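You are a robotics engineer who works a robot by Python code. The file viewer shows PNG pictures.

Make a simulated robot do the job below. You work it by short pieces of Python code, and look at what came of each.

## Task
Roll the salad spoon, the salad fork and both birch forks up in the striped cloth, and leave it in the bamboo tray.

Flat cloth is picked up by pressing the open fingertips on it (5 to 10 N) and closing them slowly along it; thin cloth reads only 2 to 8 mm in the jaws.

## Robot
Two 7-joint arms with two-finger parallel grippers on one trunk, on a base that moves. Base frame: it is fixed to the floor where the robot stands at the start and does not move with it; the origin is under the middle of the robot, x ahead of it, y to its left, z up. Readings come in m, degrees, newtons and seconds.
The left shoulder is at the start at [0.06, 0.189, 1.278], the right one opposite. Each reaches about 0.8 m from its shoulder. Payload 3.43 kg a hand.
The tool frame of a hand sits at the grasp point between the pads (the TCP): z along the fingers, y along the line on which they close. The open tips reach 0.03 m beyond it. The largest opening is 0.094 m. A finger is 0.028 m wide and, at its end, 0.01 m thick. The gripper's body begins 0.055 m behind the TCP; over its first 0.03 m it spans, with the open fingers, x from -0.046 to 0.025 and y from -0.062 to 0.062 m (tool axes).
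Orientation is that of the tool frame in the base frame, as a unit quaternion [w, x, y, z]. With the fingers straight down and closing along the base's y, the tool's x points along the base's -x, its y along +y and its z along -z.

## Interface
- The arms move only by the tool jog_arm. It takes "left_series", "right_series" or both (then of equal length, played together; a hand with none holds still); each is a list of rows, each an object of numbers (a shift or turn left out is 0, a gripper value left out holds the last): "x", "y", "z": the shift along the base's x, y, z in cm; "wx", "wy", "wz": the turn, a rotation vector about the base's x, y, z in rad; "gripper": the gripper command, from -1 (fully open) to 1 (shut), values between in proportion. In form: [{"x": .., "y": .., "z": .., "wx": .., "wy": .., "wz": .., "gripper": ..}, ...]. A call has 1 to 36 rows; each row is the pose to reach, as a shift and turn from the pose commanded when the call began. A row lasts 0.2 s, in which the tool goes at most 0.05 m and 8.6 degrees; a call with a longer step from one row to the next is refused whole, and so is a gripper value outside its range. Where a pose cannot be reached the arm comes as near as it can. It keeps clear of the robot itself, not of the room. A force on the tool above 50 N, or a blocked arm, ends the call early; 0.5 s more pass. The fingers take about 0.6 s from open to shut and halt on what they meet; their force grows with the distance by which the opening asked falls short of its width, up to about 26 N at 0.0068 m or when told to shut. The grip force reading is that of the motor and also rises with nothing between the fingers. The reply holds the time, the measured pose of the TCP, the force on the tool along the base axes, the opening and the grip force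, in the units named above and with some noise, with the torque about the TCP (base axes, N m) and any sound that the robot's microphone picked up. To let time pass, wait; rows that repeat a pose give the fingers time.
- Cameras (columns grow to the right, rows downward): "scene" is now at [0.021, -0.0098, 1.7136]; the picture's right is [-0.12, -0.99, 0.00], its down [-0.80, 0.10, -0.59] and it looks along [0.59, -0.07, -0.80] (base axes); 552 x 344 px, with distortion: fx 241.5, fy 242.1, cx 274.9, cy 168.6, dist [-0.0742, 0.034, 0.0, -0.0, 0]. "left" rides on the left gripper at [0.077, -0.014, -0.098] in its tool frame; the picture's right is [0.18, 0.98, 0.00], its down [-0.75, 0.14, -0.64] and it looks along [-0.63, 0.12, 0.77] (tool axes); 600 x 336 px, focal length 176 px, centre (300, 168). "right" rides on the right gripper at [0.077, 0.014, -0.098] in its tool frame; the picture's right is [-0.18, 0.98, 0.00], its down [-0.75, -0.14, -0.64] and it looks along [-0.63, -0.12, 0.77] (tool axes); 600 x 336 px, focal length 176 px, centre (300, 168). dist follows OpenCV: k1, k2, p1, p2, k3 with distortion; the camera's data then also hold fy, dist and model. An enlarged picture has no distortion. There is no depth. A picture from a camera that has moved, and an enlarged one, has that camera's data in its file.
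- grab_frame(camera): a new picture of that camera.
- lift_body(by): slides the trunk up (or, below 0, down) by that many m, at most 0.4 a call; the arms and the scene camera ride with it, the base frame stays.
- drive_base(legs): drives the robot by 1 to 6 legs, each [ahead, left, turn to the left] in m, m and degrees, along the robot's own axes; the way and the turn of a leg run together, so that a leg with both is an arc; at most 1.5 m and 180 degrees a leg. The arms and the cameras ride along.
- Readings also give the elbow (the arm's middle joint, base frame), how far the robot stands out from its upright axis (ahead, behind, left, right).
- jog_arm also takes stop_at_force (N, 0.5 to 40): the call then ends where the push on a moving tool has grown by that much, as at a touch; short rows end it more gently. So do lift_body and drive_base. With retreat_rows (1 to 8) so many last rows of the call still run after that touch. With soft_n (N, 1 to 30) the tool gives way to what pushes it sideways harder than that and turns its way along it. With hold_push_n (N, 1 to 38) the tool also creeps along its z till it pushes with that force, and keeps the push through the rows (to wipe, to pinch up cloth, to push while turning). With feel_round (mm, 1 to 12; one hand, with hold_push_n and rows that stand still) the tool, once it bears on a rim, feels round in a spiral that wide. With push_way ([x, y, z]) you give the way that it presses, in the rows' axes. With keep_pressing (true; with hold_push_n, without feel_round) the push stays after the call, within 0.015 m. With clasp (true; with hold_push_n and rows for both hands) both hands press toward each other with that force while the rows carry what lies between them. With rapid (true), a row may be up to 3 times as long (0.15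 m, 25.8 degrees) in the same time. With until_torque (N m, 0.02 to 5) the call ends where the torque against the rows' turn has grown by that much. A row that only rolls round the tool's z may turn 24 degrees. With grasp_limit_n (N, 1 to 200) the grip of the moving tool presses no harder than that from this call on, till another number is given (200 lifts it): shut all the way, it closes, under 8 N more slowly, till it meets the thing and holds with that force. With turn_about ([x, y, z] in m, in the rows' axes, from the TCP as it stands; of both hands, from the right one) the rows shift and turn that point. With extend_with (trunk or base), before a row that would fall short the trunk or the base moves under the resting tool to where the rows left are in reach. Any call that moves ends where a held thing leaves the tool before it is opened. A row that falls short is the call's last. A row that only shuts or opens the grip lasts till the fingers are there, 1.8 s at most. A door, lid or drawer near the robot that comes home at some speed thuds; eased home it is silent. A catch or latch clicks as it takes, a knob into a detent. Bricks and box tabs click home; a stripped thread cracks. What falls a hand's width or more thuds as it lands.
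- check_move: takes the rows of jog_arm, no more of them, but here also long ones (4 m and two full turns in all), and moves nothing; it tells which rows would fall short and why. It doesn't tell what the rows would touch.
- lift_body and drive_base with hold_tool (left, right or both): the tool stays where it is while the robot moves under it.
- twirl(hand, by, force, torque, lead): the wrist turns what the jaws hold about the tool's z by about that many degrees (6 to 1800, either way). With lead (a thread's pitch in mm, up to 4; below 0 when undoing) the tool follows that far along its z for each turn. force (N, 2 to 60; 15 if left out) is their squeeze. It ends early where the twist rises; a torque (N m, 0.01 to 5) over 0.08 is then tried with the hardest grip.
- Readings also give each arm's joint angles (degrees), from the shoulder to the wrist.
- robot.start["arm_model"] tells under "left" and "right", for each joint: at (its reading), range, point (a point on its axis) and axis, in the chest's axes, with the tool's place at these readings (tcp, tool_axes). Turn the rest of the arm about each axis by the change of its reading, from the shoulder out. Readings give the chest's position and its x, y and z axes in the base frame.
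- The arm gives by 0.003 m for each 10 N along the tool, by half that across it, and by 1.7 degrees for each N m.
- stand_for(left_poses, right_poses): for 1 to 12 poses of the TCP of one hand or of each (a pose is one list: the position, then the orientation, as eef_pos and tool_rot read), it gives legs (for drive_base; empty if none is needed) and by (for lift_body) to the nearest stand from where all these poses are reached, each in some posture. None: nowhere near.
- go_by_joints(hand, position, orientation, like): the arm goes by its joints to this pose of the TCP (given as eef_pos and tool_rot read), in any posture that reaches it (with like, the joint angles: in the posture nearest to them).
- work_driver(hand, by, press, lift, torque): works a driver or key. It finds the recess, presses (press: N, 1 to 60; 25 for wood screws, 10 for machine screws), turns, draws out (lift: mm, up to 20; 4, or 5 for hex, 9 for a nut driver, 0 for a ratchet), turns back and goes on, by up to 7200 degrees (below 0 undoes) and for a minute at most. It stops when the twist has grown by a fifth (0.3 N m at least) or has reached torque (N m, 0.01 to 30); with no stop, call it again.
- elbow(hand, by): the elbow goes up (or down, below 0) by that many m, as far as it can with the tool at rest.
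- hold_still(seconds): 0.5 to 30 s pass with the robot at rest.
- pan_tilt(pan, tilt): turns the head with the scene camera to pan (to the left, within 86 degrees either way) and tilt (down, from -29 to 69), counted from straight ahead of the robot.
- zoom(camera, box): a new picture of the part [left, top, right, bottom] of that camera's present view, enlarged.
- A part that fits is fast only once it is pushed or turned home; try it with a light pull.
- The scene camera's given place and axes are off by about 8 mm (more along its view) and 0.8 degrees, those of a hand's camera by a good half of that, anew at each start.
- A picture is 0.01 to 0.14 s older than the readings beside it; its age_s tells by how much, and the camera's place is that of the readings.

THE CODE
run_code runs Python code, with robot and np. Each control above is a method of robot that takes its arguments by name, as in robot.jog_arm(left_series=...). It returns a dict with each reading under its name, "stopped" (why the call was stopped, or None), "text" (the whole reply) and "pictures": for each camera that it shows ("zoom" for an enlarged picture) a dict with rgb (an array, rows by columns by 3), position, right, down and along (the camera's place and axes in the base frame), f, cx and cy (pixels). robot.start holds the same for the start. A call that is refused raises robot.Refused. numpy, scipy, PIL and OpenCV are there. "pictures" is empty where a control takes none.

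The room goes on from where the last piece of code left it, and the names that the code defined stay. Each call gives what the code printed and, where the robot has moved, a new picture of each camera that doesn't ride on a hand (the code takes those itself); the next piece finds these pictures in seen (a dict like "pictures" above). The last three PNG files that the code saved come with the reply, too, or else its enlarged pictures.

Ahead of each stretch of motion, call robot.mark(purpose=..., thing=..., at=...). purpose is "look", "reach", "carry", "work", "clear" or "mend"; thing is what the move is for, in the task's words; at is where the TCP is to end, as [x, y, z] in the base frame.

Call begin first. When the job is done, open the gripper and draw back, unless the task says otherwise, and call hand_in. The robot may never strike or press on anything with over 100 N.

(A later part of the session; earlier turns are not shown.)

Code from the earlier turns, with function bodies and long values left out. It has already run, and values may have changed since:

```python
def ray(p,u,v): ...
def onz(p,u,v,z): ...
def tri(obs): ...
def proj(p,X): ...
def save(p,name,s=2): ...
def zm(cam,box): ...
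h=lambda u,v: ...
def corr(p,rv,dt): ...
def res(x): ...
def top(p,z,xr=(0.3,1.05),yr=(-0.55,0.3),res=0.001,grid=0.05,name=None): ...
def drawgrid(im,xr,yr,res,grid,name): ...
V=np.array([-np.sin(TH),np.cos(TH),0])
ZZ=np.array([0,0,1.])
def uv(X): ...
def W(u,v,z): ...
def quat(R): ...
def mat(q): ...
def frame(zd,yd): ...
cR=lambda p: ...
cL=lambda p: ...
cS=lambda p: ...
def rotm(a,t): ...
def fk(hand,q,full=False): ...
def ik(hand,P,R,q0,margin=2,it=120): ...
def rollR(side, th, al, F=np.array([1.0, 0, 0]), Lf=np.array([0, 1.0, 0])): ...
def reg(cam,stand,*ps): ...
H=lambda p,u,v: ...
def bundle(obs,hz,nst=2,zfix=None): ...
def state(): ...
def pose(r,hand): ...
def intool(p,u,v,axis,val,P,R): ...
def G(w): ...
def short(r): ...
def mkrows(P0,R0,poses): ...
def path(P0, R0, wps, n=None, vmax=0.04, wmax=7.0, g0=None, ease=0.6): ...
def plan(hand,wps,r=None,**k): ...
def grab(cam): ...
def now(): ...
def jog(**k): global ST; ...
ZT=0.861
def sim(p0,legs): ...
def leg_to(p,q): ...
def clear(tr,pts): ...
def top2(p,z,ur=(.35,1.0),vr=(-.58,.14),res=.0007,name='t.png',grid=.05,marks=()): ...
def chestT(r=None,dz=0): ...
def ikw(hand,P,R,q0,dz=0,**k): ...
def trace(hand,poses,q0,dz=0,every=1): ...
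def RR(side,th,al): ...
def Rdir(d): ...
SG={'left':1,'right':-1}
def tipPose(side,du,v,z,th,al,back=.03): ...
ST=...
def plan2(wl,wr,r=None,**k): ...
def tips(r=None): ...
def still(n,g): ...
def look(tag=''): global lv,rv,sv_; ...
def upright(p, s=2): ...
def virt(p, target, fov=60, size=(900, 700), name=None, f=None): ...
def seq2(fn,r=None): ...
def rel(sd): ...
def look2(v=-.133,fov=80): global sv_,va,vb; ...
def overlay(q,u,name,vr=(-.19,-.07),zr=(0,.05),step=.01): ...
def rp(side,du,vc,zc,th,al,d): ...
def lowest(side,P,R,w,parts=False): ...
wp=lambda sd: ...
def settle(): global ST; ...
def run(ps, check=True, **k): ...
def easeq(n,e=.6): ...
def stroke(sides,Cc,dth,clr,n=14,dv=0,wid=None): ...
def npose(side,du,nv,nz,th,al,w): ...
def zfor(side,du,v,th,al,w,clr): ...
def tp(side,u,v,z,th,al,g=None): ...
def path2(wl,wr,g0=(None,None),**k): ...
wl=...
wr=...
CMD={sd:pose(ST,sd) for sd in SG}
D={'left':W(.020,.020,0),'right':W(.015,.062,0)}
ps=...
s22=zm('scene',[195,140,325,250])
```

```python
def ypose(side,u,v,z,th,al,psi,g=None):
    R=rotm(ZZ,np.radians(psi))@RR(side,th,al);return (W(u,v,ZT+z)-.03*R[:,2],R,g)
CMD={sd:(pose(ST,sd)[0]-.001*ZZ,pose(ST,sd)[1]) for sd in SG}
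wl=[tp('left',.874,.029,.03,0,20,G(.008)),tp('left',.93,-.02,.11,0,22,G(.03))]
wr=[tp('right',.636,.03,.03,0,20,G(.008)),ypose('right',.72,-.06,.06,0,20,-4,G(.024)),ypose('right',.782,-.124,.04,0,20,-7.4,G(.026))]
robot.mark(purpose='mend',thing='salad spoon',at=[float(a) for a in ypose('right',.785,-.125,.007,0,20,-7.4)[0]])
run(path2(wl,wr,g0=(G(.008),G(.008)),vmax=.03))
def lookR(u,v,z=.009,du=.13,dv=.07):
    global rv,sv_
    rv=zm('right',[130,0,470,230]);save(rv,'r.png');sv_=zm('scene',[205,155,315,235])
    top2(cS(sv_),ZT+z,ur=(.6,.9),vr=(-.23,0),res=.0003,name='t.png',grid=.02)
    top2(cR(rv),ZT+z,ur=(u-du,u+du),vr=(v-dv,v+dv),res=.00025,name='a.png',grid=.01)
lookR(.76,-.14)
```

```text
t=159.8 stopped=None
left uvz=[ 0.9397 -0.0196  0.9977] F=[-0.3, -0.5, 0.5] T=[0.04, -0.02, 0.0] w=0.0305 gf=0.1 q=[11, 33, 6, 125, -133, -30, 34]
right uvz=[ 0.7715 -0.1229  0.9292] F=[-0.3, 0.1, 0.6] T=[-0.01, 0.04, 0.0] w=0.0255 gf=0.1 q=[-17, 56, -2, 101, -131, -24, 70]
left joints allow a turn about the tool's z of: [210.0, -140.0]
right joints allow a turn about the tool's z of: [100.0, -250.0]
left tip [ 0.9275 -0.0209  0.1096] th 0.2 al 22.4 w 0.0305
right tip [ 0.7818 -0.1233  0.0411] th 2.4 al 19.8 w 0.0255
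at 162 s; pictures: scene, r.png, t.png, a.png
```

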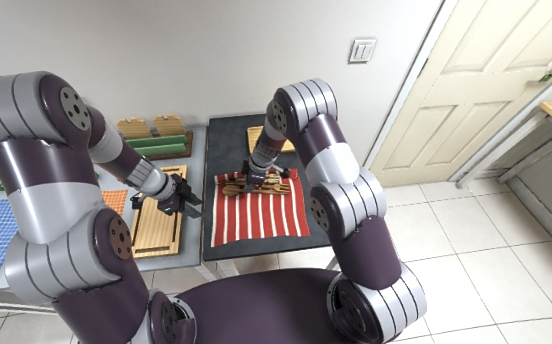

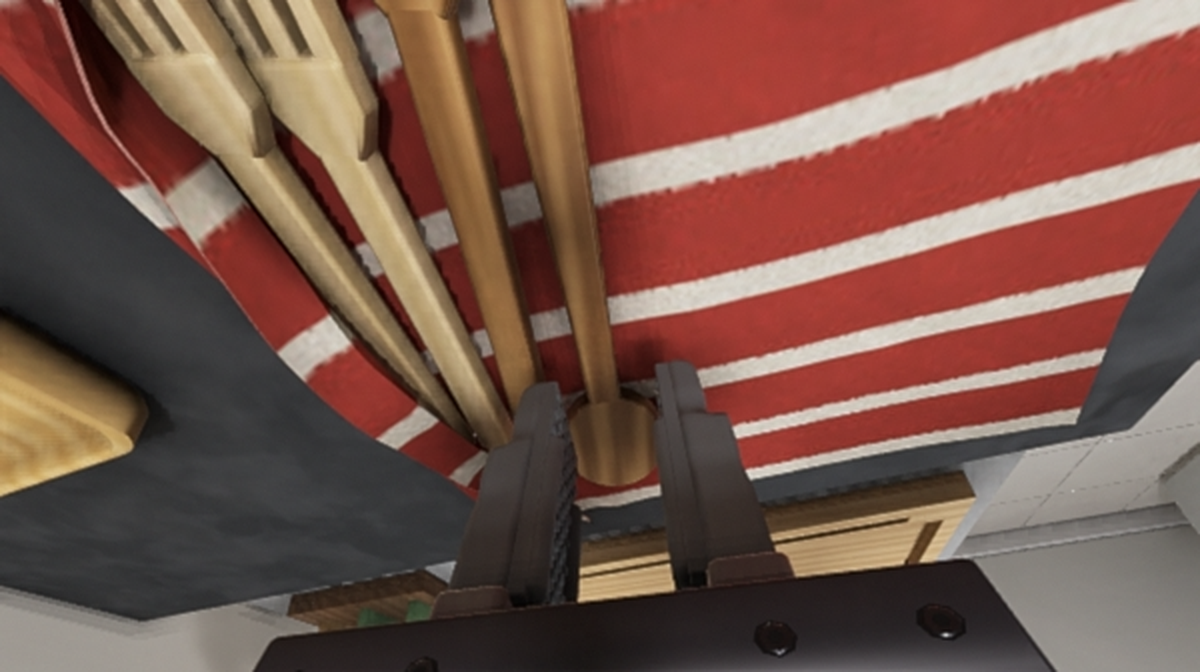

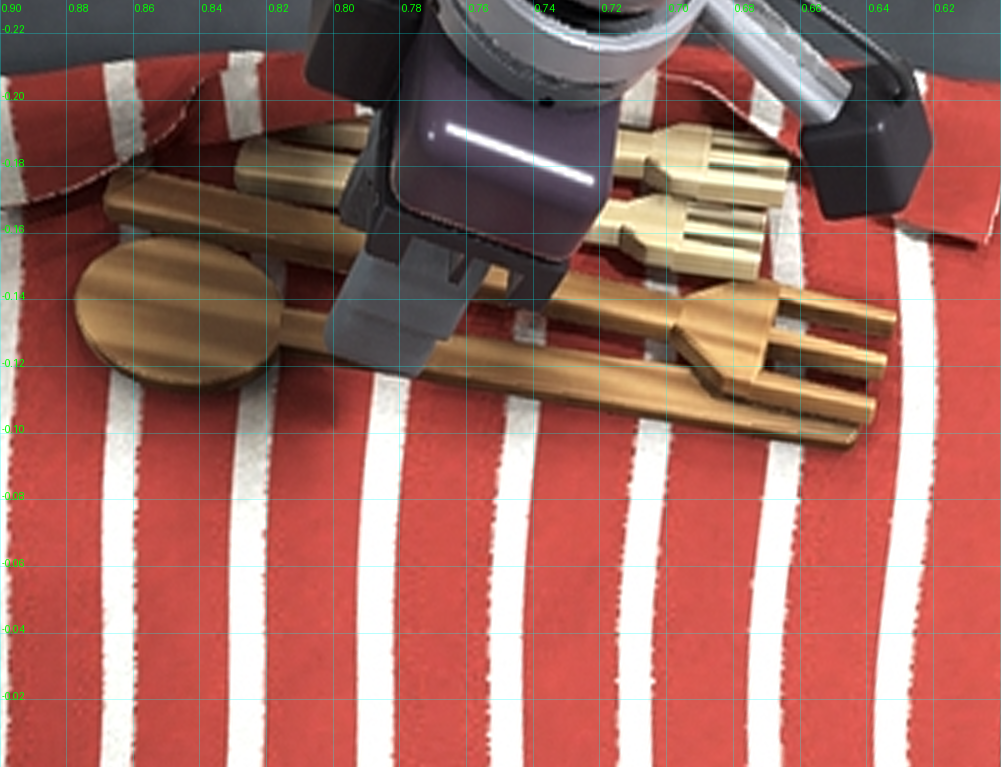

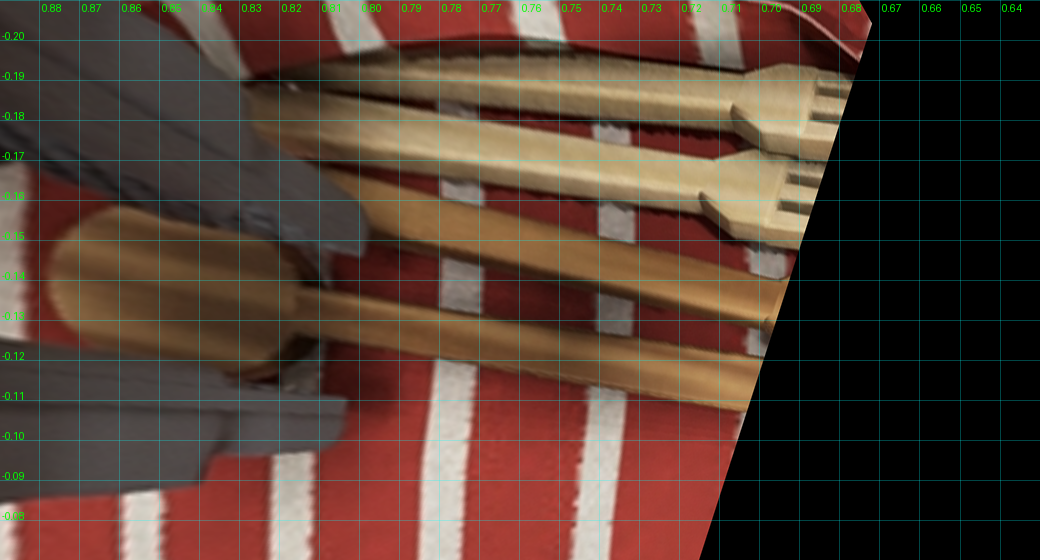

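```python
VS=-.068
def goR(wps,g0=None,hold=0,**k):
    ps=path(*CMD['right'],wps,g0=g0,**k);return ps+[ps[-1]]*hold
ps=goR([ypose('right',.784,-.1248,.018,0,20,-9.6,G(.022)),ypose('right',.784,-.1248,.0075,0,20,-9.6,G(.022))],g0=G(.026),hold=1,vmax=.012)
ps+=[ypose('right',.784,-.1262,.0075,0,20,-9.6,g) for g in(G(.014),1,1)]
run({'right':ps},grasp_limit_n=18)
save(zm('right',[200,60,400,230]),'r.png')
if .009<ST['right_grip_width']<.018:
    robot.mark(purpose='mend',thing='salad spoon',at=[float(a) for a in ypose('right',.7755,VS,.0075,0,20,0)[0]])
    run({'right':goR([ypose('right',.783,-.116,.009,0,20,-9.6),ypose('right',.779,-.088,.011,0,20,-4),ypose('right',.7755,VS,.0105,0,20,0),ypose('right',.7755,VS,.008,0,20,0)],hold=1,vmax=.012)})
    lookR(.76,-.10)
```

```text
t=166.9 stopped=None
left uvz=[ 0.9407 -0.0188  0.9983] F=[0.0, 0.0, 0.3] T=[-0.02, 0.02, 0.02] w=0.0305 gf=0.0 q=[11, 33, 6, 125, -133, -30, 34]
right uvz=[ 0.7732 -0.1244  0.8966] F=[1.0, 0.1, -0.1] T=[0.01, -0.05, 0.0] w=0.0122 gf=14.8 q=[-17, 60, 0, 98, -124, -22, 65]
right joints allow a turn about the tool's z of: [100.0, -250.0]
left tip [ 0.9285 -0.0209  0.1099] th 0.1 al 22.2 w 0.0305
right tip [ 0.7841 -0.126   0.0069] th 3.0 al 19.8 w 0.0122
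t=168.5 stopped=None
left uvz=[ 0.9407 -0.019   0.9982] F=[-0.4, 0.6, 0.4] T=[0.01, -0.01, 0.03] w=0.0305 gf=0.1 q=[11, 33, 6, 125, -133, -30, 34]
right uvz=[ 0.7661 -0.0665  0.8971] F=[0.4, -0.7, 0.8] T=[-0.01, 0.0, 0.05] w=0.0122 gf=15.8 q=[-18, 52, 8, 106, -109, -20, 41]
right joints allow a turn about the tool's z of: [130.0, -250.0]
left tip [ 0.9286 -0.021   0.1099] th 0.1 al 22.2 w 0.0305
right tip [ 0.7752 -0.0669  0.0077] th 0.0 al 19.9 w 0.0122
at 168 s; pictures: scene, r.png, t.png, a.png
```

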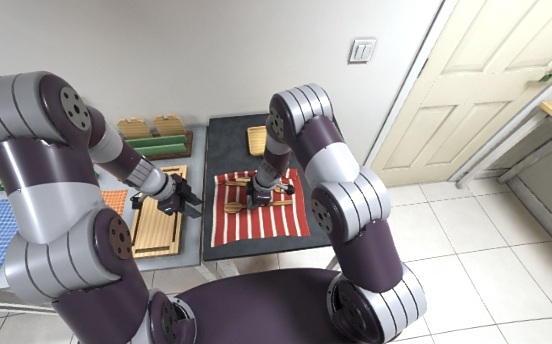

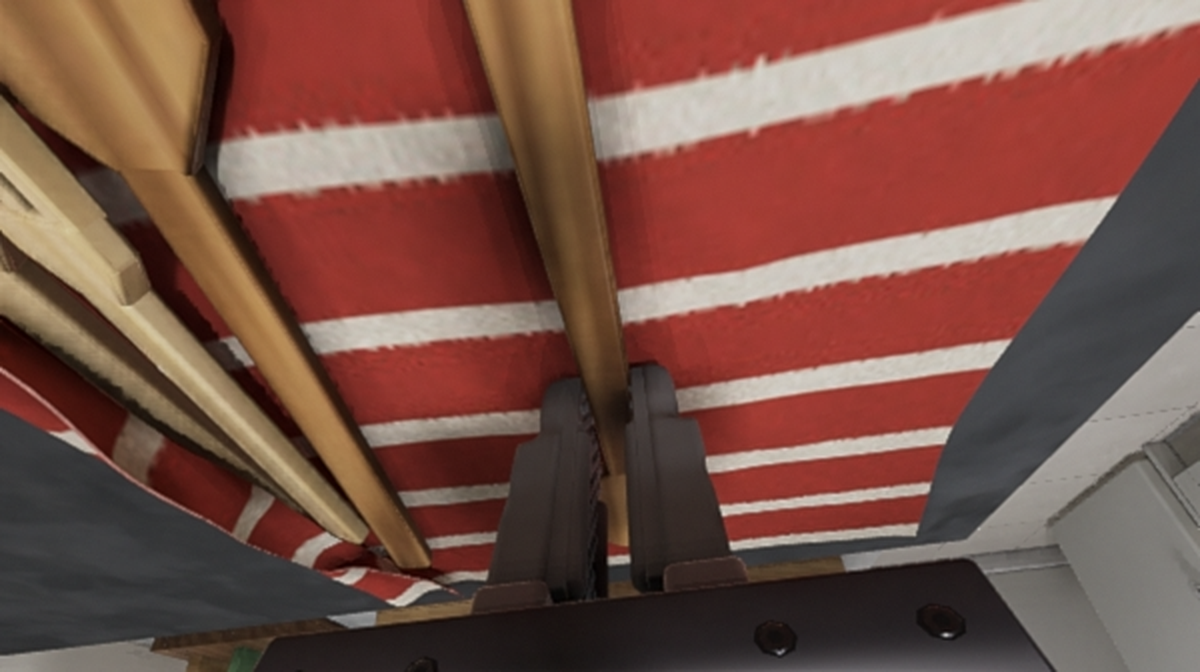

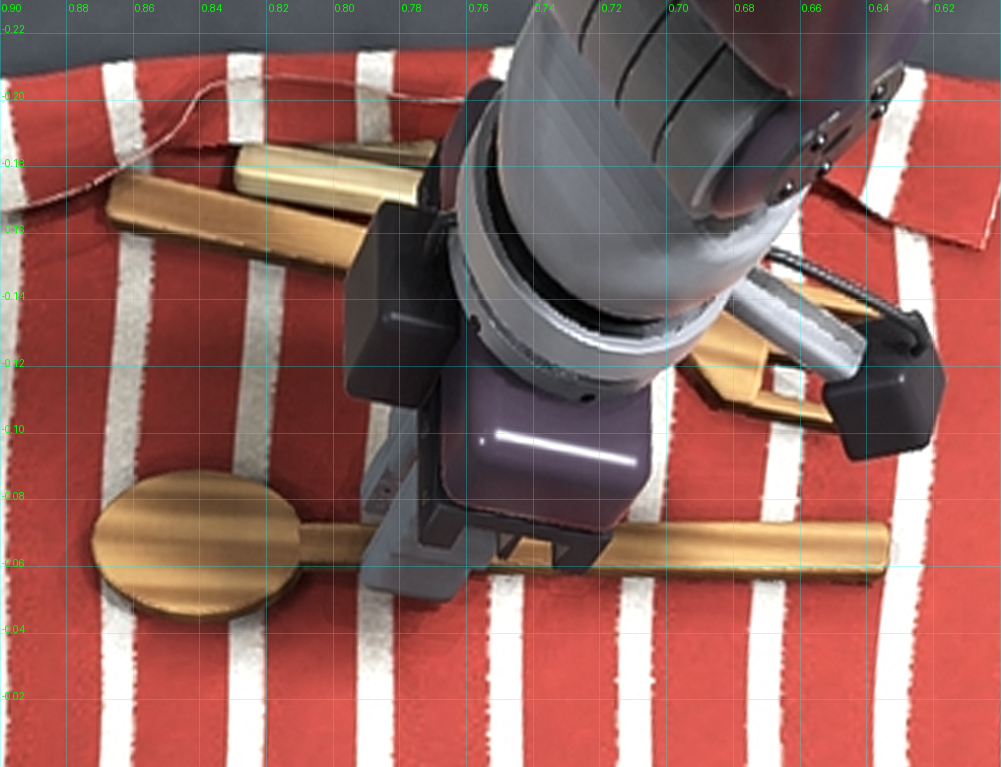

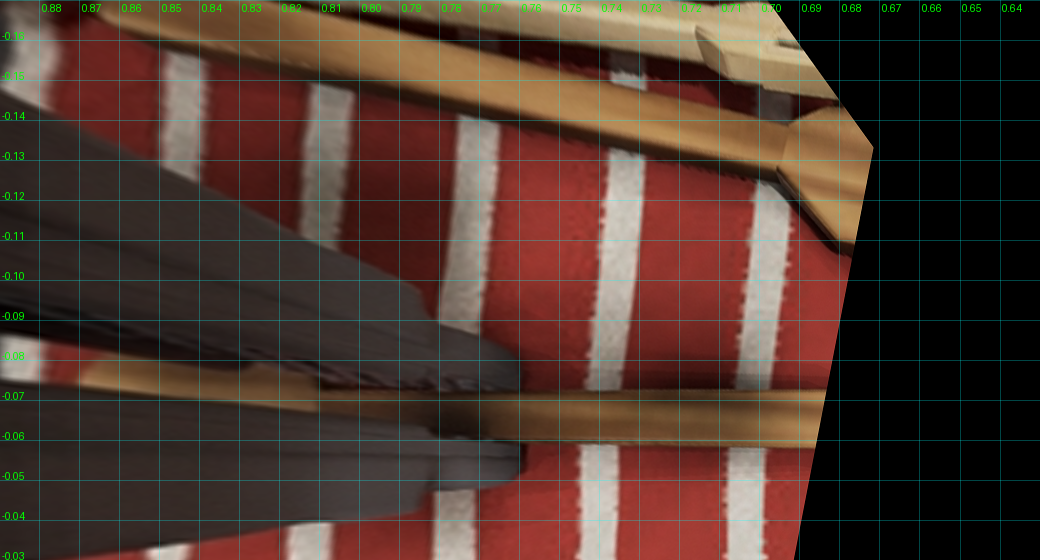

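```python
P,R=CMD['right']
robot.mark(purpose='mend',thing='salad fork',at=[float(a) for a in ypose('right',.742,-.143,.007,0,20,-12)[0]])
ps=[(P,R,G(.018)),(P,R,G(.024))]+goR([ypose('right',.772,-.07,.032,0,20,0,G(.024)),ypose('right',.742,-.141,.034,0,20,-12,G(.021))],g0=G(.024),hold=1,vmax=.025)
run({'right':ps});lookR(.74,-.145,du=.1,dv=.06)
```

```text
t=170.7 stopped=None
left uvz=[ 0.9406 -0.0186  0.9984] F=[-0.6, -0.1, -0.3] T=[0.01, 0.0, -0.01] w=0.0305 gf=0.1 q=[11, 33, 6, 125, -133, -30, 34]
right uvz=[ 0.7333 -0.1364  0.9237] F=[0.3, -0.7, -0.1] T=[0.0, 0.0, -0.01] w=0.0210 gf=0.0 q=[-12, 56, -1, 101, -129, -23, 68]
right joints allow a turn about the tool's z of: [100.0, -250.0]
left tip [ 0.9285 -0.0206  0.1101] th 0.1 al 22.2 w 0.0305
right tip [ 0.7443 -0.1384  0.0348] th 4.3 al 19.4 w 0.021
at 171 s; pictures: scene, r.png, t.png, a.png
```

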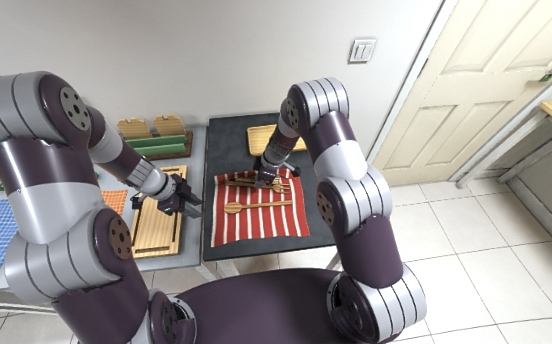

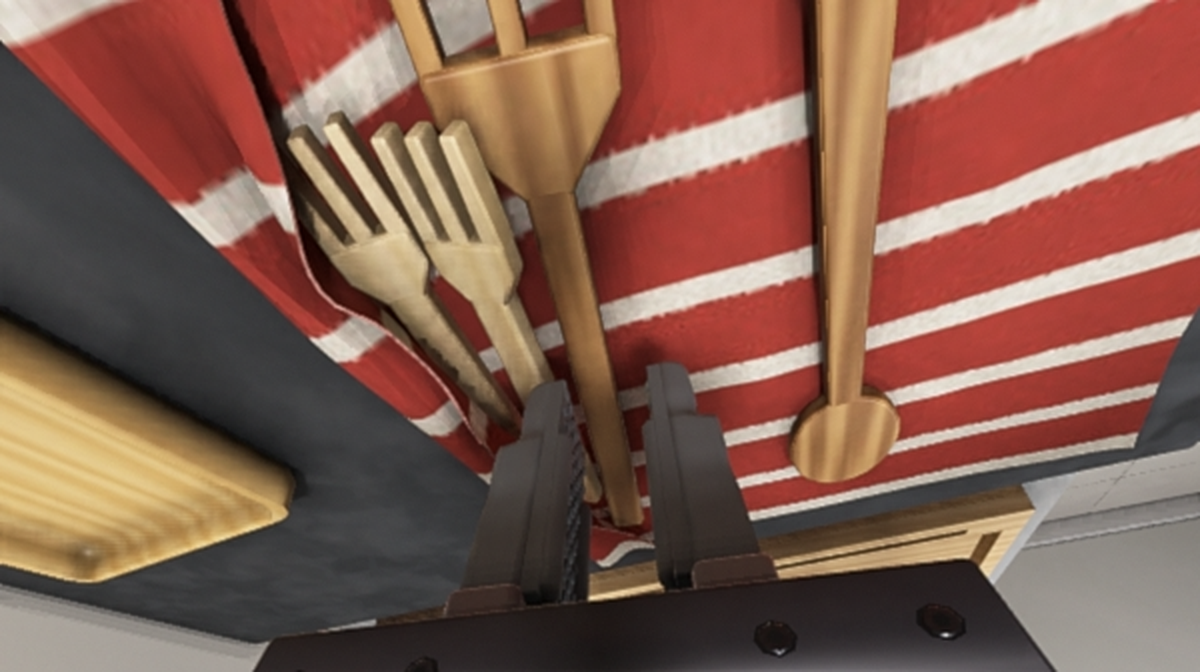

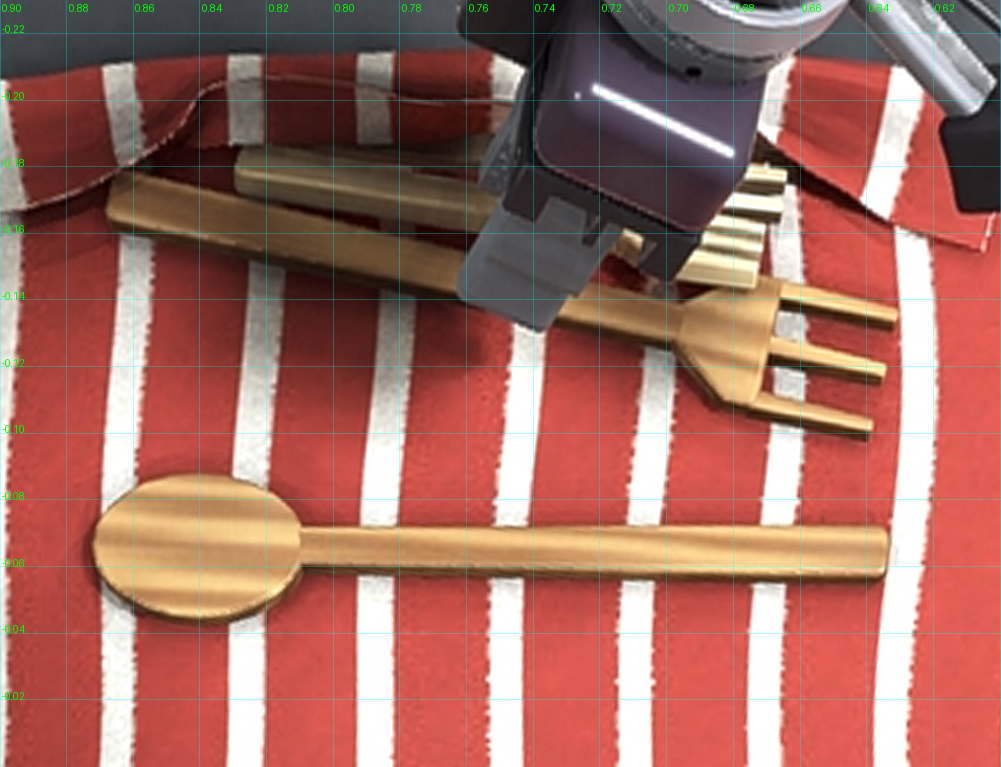

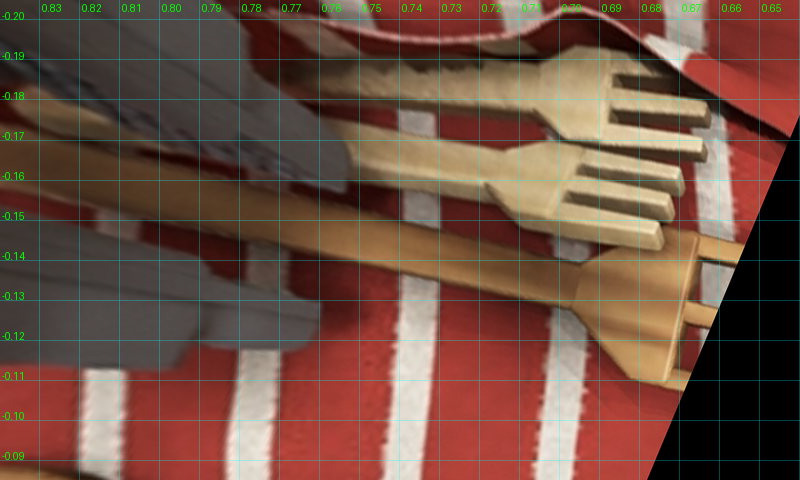

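```python
def pickR(u,v,psi,off,z=.0075,w=.021,lim=18):
    ps=goR([ypose('right',u,v+off,.018,0,20,psi,G(w)),ypose('right',u,v+off,z,0,20,psi,G(w))],g0=G(ST['right_grip_width']),hold=1,vmax=.012)
    ps+=[ypose('right',u,v,z,0,20,psi,g) for g in(G(.014),1,1)]
    run({'right':ps},grasp_limit_n=lim);return .009<ST['right_grip_width']<.018
def lowerR(d=.014,f=2.2):
    P,R=CMD['right'];run({'right':[(P-dz*ZZ,R,None) for dz in np.arange(.003,d+.001,.003)]},stop_at_force=f,check=False);CMD['right']=(pose(ST,'right')[0],R)
if pickR(.732,-.1402,-12.2,.0027):
    robot.mark(purpose='mend',thing='salad fork',at=[float(a) for a in ypose('right',.734,-.0675,.017,0,20,0)[0]])
    run({'right':goR([ypose('right',.731,-.131,.010,0,20,-12.2),ypose('right',.732,-.112,.028,0,20,-8),ypose('right',.734,-.075,.033,0,20,0),ypose('right',.734,-.0675,.025,0,20,0)],hold=1,vmax=.013)})
    lookR(.74,-.07,z=.026,du=.1,dv=.05)
```

```text
t=172.5 stopped=None
left uvz=[ 0.9405 -0.0185  0.9983] F=[0.6, 0.5, -0.2] T=[-0.03, -0.03, -0.03] w=0.0305 gf=0.0 q=[11, 33, 6, 124, -133, -30, 34]
right uvz=[ 0.7227 -0.1399  0.9004] F=[-0.8, -1.2, 9.2] T=[-0.05, 0.06, 0.0] w=0.0000 gf=15.1 q=[-10, 59, 0, 99, -125, -22, 62]
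right joints allow a turn about the tool's z of: [110.0, -250.0]
left tip [ 0.9284 -0.0206  0.11  ] th 0.1 al 22.2 w 0.0305
right tip [ 0.732  -0.1414  0.0121] th 4.6 al 19.3 w 0.0
at 173 s; pictures: scene
```

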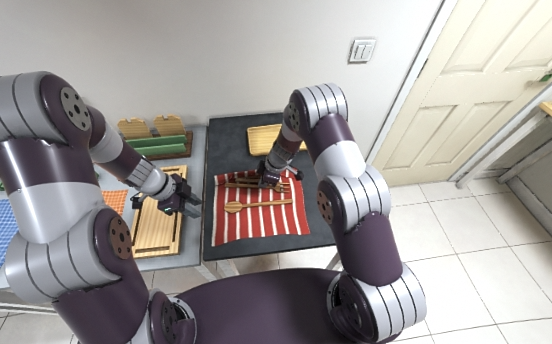

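```python
run({'right':[ypose('right',.732,-.1402,z,0,20,-12.2,G(w)) for z,w in[(.014,0),(.019,.012),(.019,.022),(.019,.022)]]})
lookR(.74,-.145,du=.07,dv=.05)
```

```text
t=173.4 stopped=None
left uvz=[ 0.9405 -0.0187  0.9985] F=[0.1, -0.6, 0.3] T=[0.0, -0.02, -0.01] w=0.0305 gf=0.0 q=[11, 33, 6, 125, -133, -30, 34]
right uvz=[ 0.7205 -0.1377  0.9075] F=[0.0, 0.3, -0.2] T=[-0.02, 0.01, 0.0] w=0.0224 gf=0.1 q=[-10, 58, 0, 100, -127, -23, 64]
right joints allow a turn about the tool's z of: [110.0, -250.0]
left tip [ 0.9284 -0.0209  0.11  ] th 0.1 al 22.2 w 0.0305
right tip [ 0.7311 -0.1395  0.0185] th 4.2 al 19.3 w 0.0224
at 174 s; pictures: scene, r.png, t.png, a.png
```

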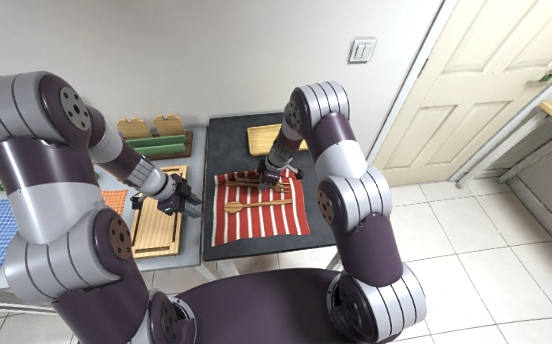

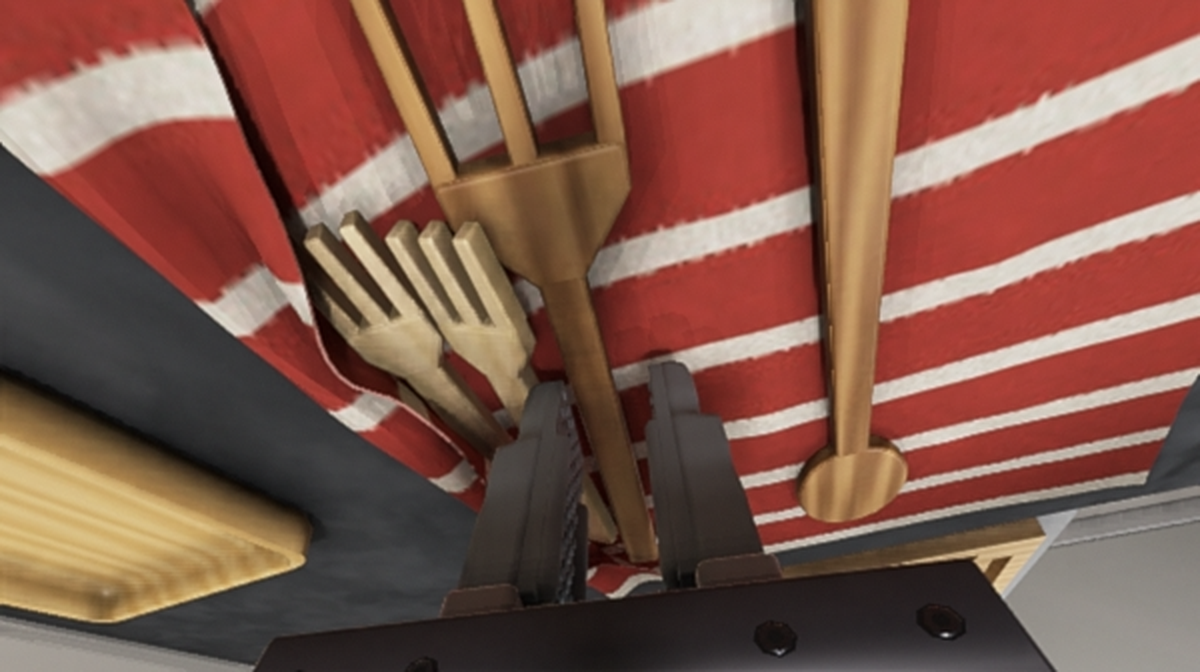

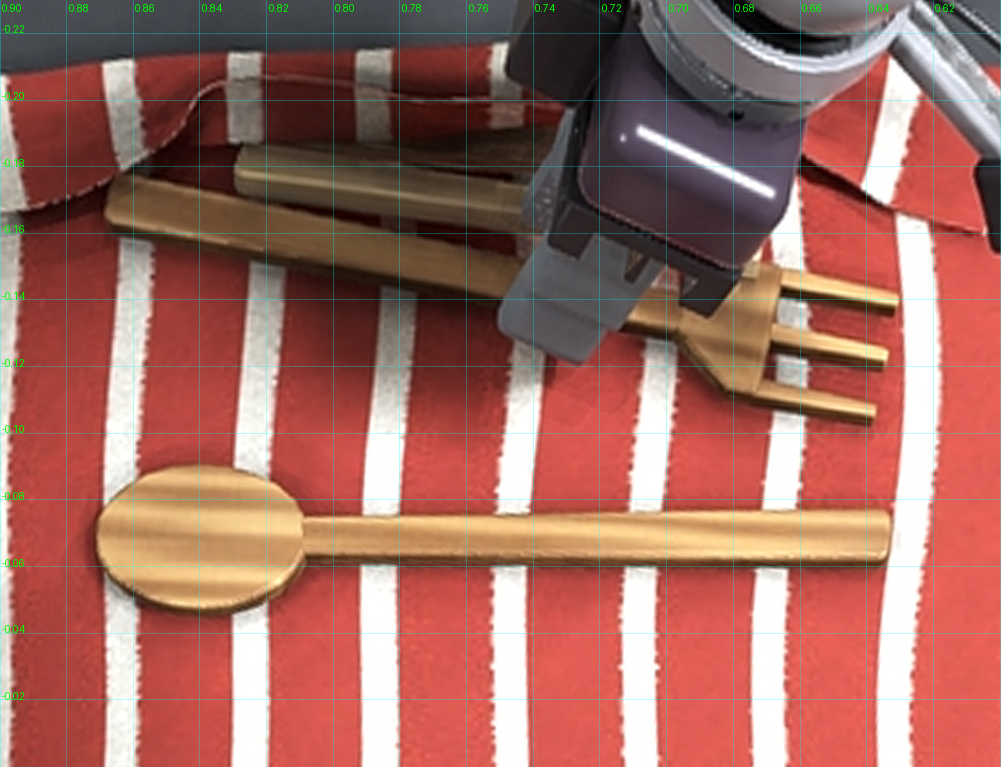

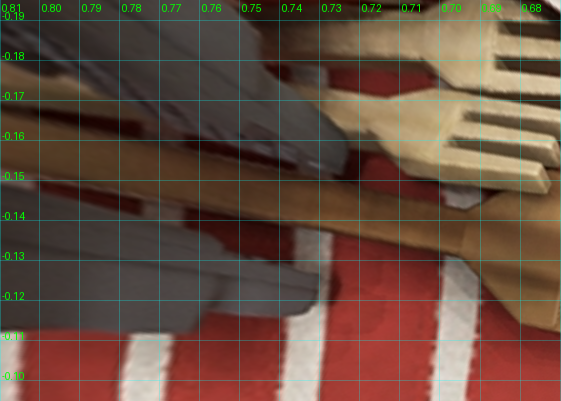

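```python
def pickG(u,v,psi,off=0,z=.007,w=.021,lim=18,z0=.018):
    ps=[ypose('right',u,v+off,zz,0,20,psi,G(w)) for zz in(z0,z0-.002,.0125,.0095,z,z)]
    run({'right':ps},stop_at_force=3,check=False)
    P,R=pose(ST,'right');tz=(P+.03*R[:,2])[2]-ZT
    if ST['stopped']:CMD['right']=(P,R)
    if tz>.0092: print('too high',tz);return False
    P,R=CMD['right']
    run({'right':[(P-off*V,R,g) for g in(G(.014),1,1)]},grasp_limit_n=lim,check=False);return .009<ST['right_grip_width']<.018
ok=pickG(.732,-.1435,-12,.0005)
if ok:
    robot.mark(purpose='mend',thing='salad fork',at=[float(a) for a in ypose('right',.734,-.0705,.017,0,20,0)[0]])
    run({'right':goR([ypose('right',.731,-.134,.010,0,20,-12),ypose('right',.732,-.115,.028,0,20,-8),ypose('right',.734,-.078,.033,0,20,0),ypose('right',.734,-.0705,.025,0,20,.4)],hold=1,vmax=.013)})
lookR(.74,-.07,z=.026,du=.1,dv=.05)
```

```text
t=175.6 stopped=None
left uvz=[ 0.9405 -0.019   0.9983] F=[0.3, -0.9, 0.2] T=[0.01, -0.02, 0.03] w=0.0305 gf=0.1 q=[11, 33, 6, 125, -133, -30, 34]
right uvz=[ 0.7219 -0.1417  0.8974] F=[-0.1, 0.6, 0.1] T=[0.03, 0.0, 0.03] w=0.0211 gf=0.2 q=[-10, 60, 0, 98, -127, -23, 64]
right joints allow a turn about the tool's z of: [110.0, -250.0]
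left tip [ 0.9284 -0.0207  0.11  ] th 0.1 al 22.2 w 0.0305
right tip [ 0.73   -0.1436  0.0073] th 3.8 al 19.3 w 0.0211
t=177.8 stopped=None
left uvz=[ 0.9405 -0.0189  0.9983] F=[0.4, 0.3, -1.2] T=[0.0, 0.06, -0.01] w=0.0305 gf=0.2 q=[11, 33, 6, 125, -133, -30, 34]
right uvz=[ 0.7223 -0.1416  0.8979] F=[0.7, -0.1, 0.0] T=[0.02, -0.03, 0.0] w=0.0118 gf=15.8 q=[-10, 60, 0, 98, -126, -23, 62]
right joints allow a turn about the tool's z of: [110.0, -250.0]
left tip [ 0.9284 -0.0208  0.11  ] th 0.1 al 22.2 w 0.0305
right tip [ 0.7315 -0.1434  0.0084] th 4.1 al 19.6 w 0.0118
t=179.8 stopped=None
left uvz=[ 0.9405 -0.019   0.9982] F=[0.3, 0.5, 0.0] T=[0.01, -0.01, 0.0] w=0.0305 gf=0.0 q=[11, 33, 6, 125, -133, -30, 34]
right uvz=[ 0.7223 -0.0732  0.9142] F=[0.7, -0.1, -0.3] T=[0.01, -0.03, 0.0] w=0.0118 gf=15.9 q=[-12, 49, 7, 109, -116, -22, 41]
right joints allow a turn about the tool's z of: [130.0, -240.0]
left tip [ 0.9284 -0.0209  0.1099] th 0.1 al 22.2 w 0.0305
right tip [ 0.7334 -0.0713  0.0235] th -0.3 al 19.8 w 0.0118
at 180 s; pictures: scene, r.png, t.png, a.png
```

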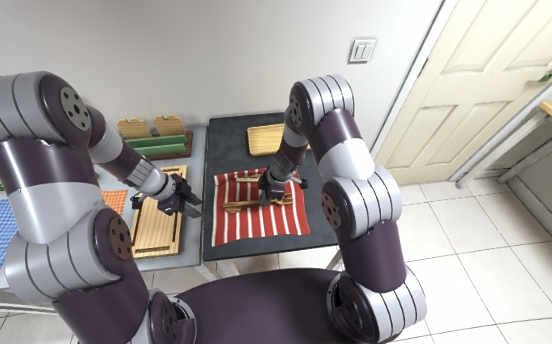

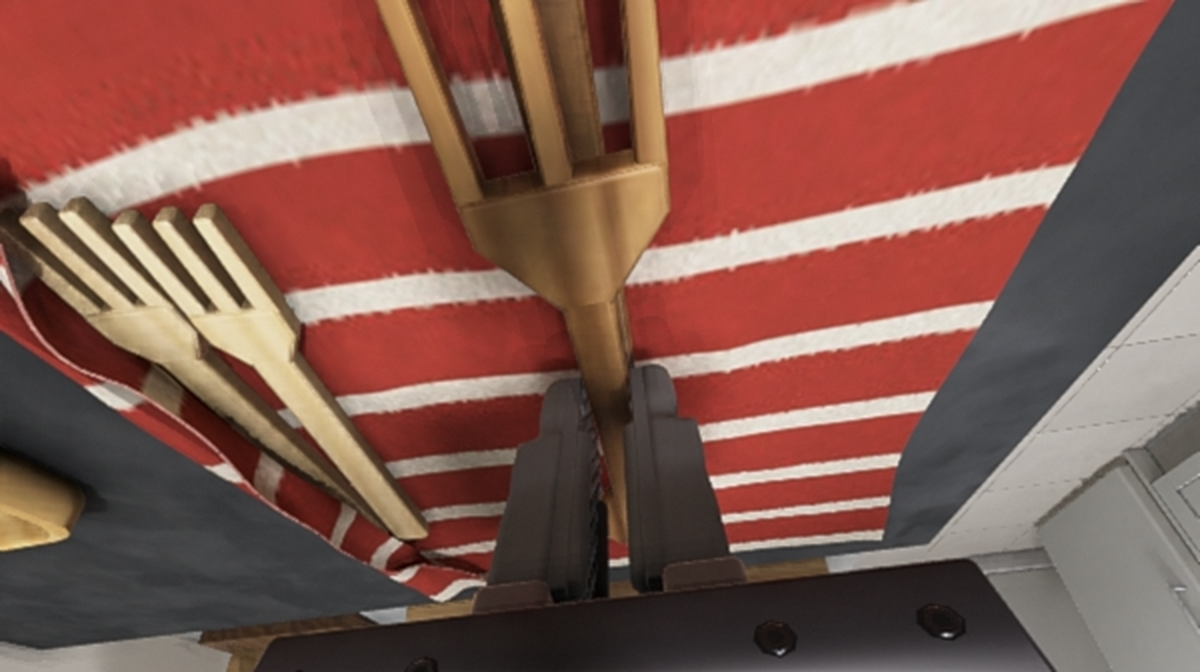

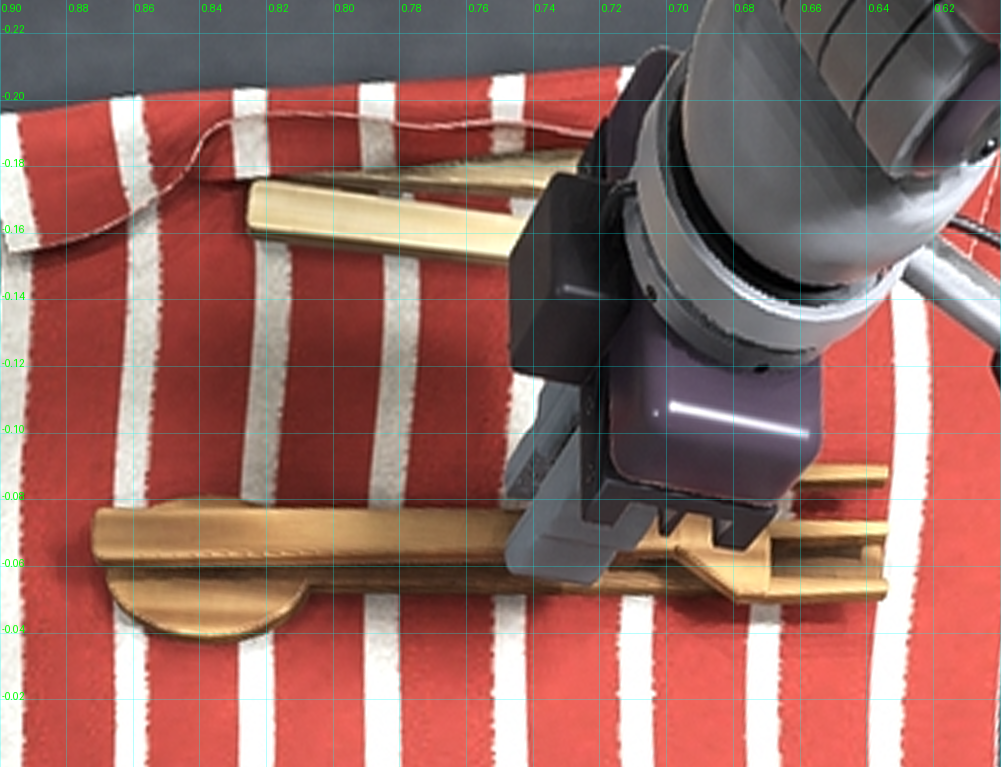

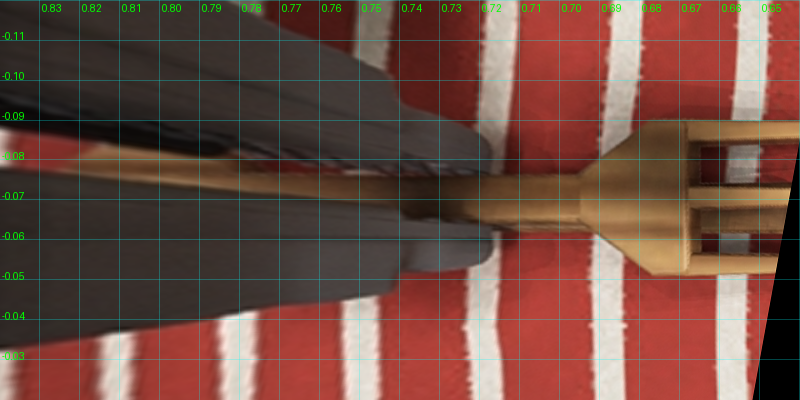

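```python
lowerR(.012)
P,R=CMD['right']
robot.mark(purpose='mend',thing='birch fork',at=[float(a) for a in ypose('right',.738,-.166,.007,0,20,-7.5)[0]])
ps=[(P,R,G(.018)),(P,R,G(.024))]+goR([ypose('right',.733,-.073,.038,0,20,0,G(.024)),ypose('right',.738,-.15,.034,0,20,-7.5,G(.021)),ypose('right',.738,-.164,.024,0,20,-7.5,G(.021))],g0=G(.024),hold=1,vmax=.025)
run({'right':ps});lookR(.73,-.17,du=.08,dv=.04)
```

```text
t=181.2 stopped=stopped in row 4 (right hand): the force on the tool changed by as much as was asked; the commanded pose now lies on the row's line, as far along as the tool got
left uvz=[ 0.9405 -0.019   0.9982] F=[0.2, -0.4, 0.9] T=[0.01, -0.03, 0.01] w=0.0305 gf=0.1 q=[11, 33, 6, 125, -133, -30, 34]
right uvz=[ 0.7219 -0.0706  0.905 ] F=[-0.5, -0.1, -0.1] T=[0.0, 0.02, 0.02] w=0.0118 gf=15.7 q=[-12, 50, 9, 108, -113, -21, 38]
right joints allow a turn about the tool's z of: [130.0, -240.0]
stopped in row 4 (right hand): the force on the tool changed by as much as was asked; the commanded pose now lies on the row's line, as far along as the tool got
left tip [ 0.9284 -0.0209  0.1099] th 0.1 al 22.2 w 0.0305
right tip [ 0.733  -0.0699  0.015 ] th -0.3 al 19.8 w 0.0118
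t=184.1 stopped=None
left uvz=[ 0.9406 -0.0187  0.9983] F=[0.0, 0.4, 0.2] T=[-0.01, -0.02, 0.01] w=0.0305 gf=0.0 q=[11, 33, 6, 125, -133, -30, 34]
right uvz=[ 0.7297 -0.1648  0.9131] F=[-0.2, 1.0, 0.9] T=[0.0, 0.03, 0.02] w=0.0211 gf=0.0 q=[-10, 62, -3, 93, -138, -28, 71]
right joints allow a turn about the tool's z of: [100.0, -250.0]
left tip [ 0.9284 -0.0208  0.11  ] th 0.1 al 22.2 w 0.0305
right tip [ 0.7388 -0.1656  0.0243] th 2.8 al 19.7 w 0.0211
at 184 s; pictures: scene, r.png, t.png, a.png
```

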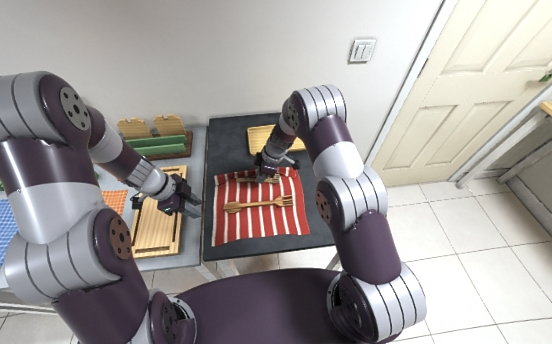

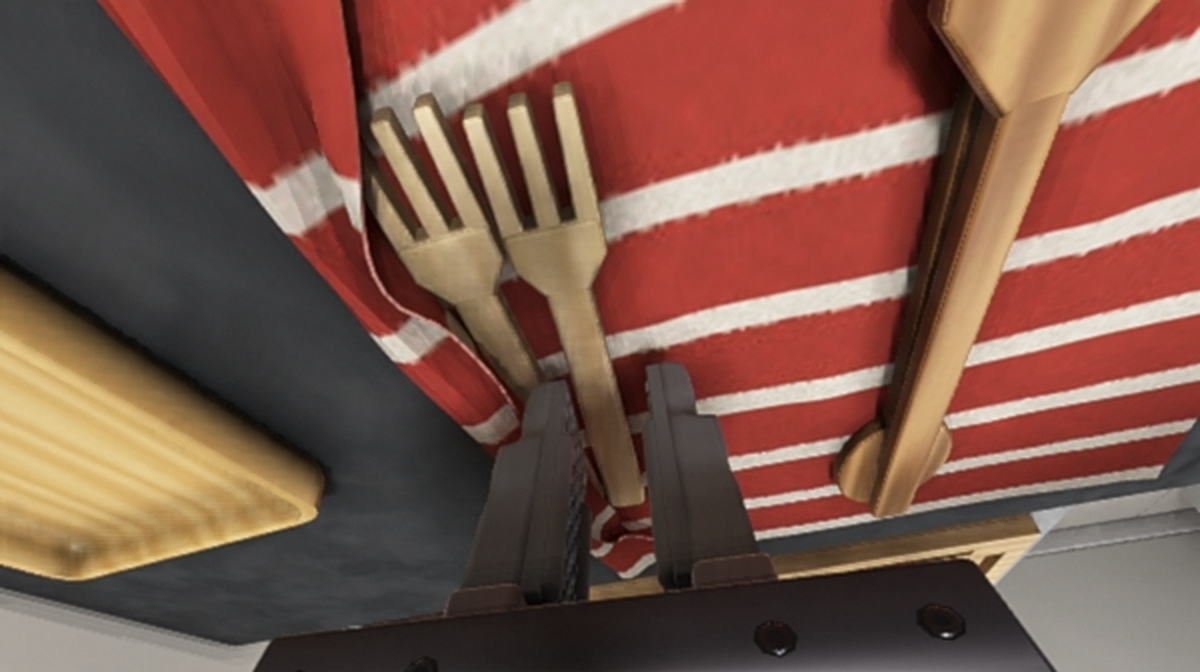

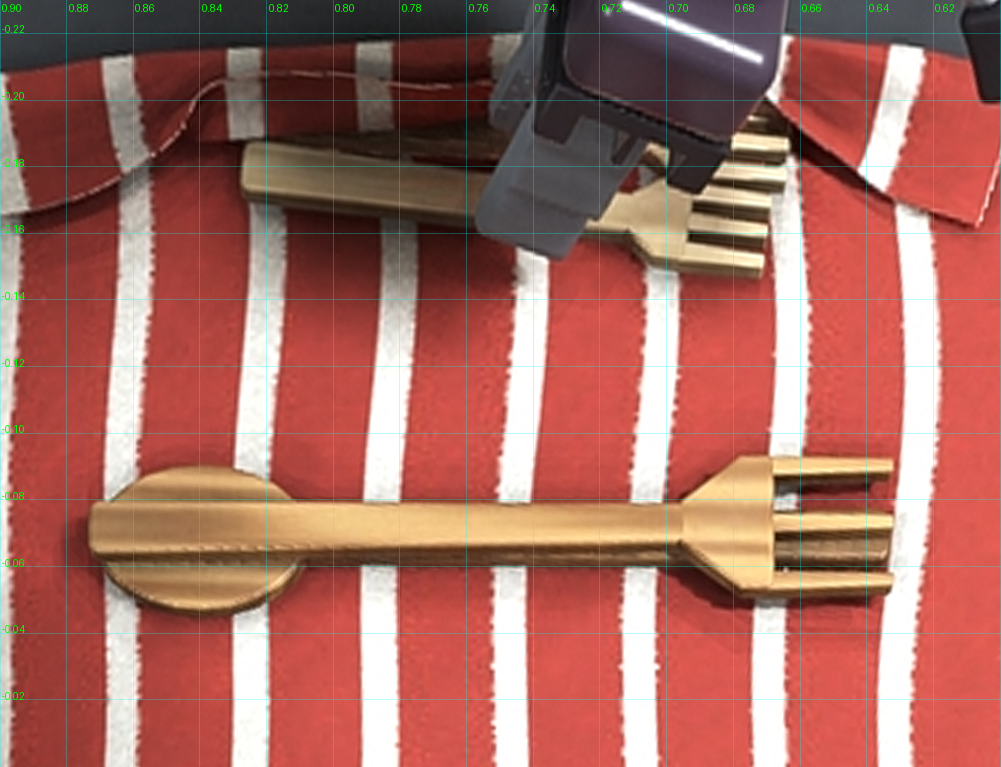

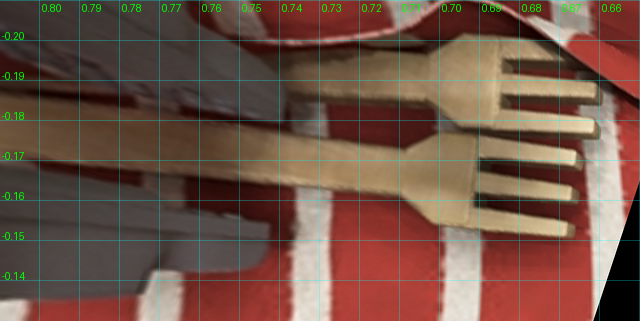

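```python
ok=pickG(.735,-.1675,-6.5,.0018,z=.0065,lim=14)
if ok:
    robot.mark(purpose='mend',thing='birch fork',at=[float(a) for a in ypose('right',.739,-.07,.023,0,20,0)[0]])
    run({'right':goR([ypose('right',.734,-.158,.011,0,20,-6.5),ypose('right',.736,-.13,.034,0,20,-4),ypose('right',.739,-.08,.041,0,20,0),ypose('right',.739,-.07,.031,0,20,.3)],hold=1,vmax=.016)})
lookR(.74,-.07,z=.033,du=.1,dv=.05)
```

```text
t=185.6 stopped=None
left uvz=[ 0.9405 -0.0189  0.9983] F=[-0.7, 0.2, 0.1] T=[0.01, -0.02, -0.01] w=0.0305 gf=0.1 q=[11, 33, 6, 125, -133, -30, 34]
right uvz=[ 0.7252 -0.1653  0.8956] F=[0.1, -0.9, 1.0] T=[-0.02, 0.01, 0.03] w=0.0211 gf=0.0 q=[-10, 64, -2, 91, -137, -28, 69]
right joints allow a turn about the tool's z of: [100.0, -240.0]
left tip [ 0.9284 -0.0208  0.11  ] th 0.1 al 22.2 w 0.0305
right tip [ 0.7336 -0.1667  0.0064] th 2.4 al 19.7 w 0.0211
t=186.8 stopped=None
left uvz=[ 0.9405 -0.0189  0.9983] F=[0.3, 0.2, -0.2] T=[0.0, -0.01, -0.01] w=0.0305 gf=0.2 q=[11, 33, 6, 125, -133, -30, 34]
right uvz=[ 0.7265 -0.1675  0.8951] F=[1.0, -0.4, 0.8] T=[0.0, 0.0, 0.0] w=0.0071 gf=20.3 q=[-10, 65, -3, 90, -138, -29, 70]
right joints allow a turn about the tool's z of: [100.0, -240.0]
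left tip [ 0.9284 -0.0208  0.11  ] th 0.1 al 22.2 w 0.0305
right tip [ 0.7368 -0.168   0.0052] th 2.2 al 19.7 w 0.0071
at 187 s; pictures: scene, r.png, t.png, a.png
```

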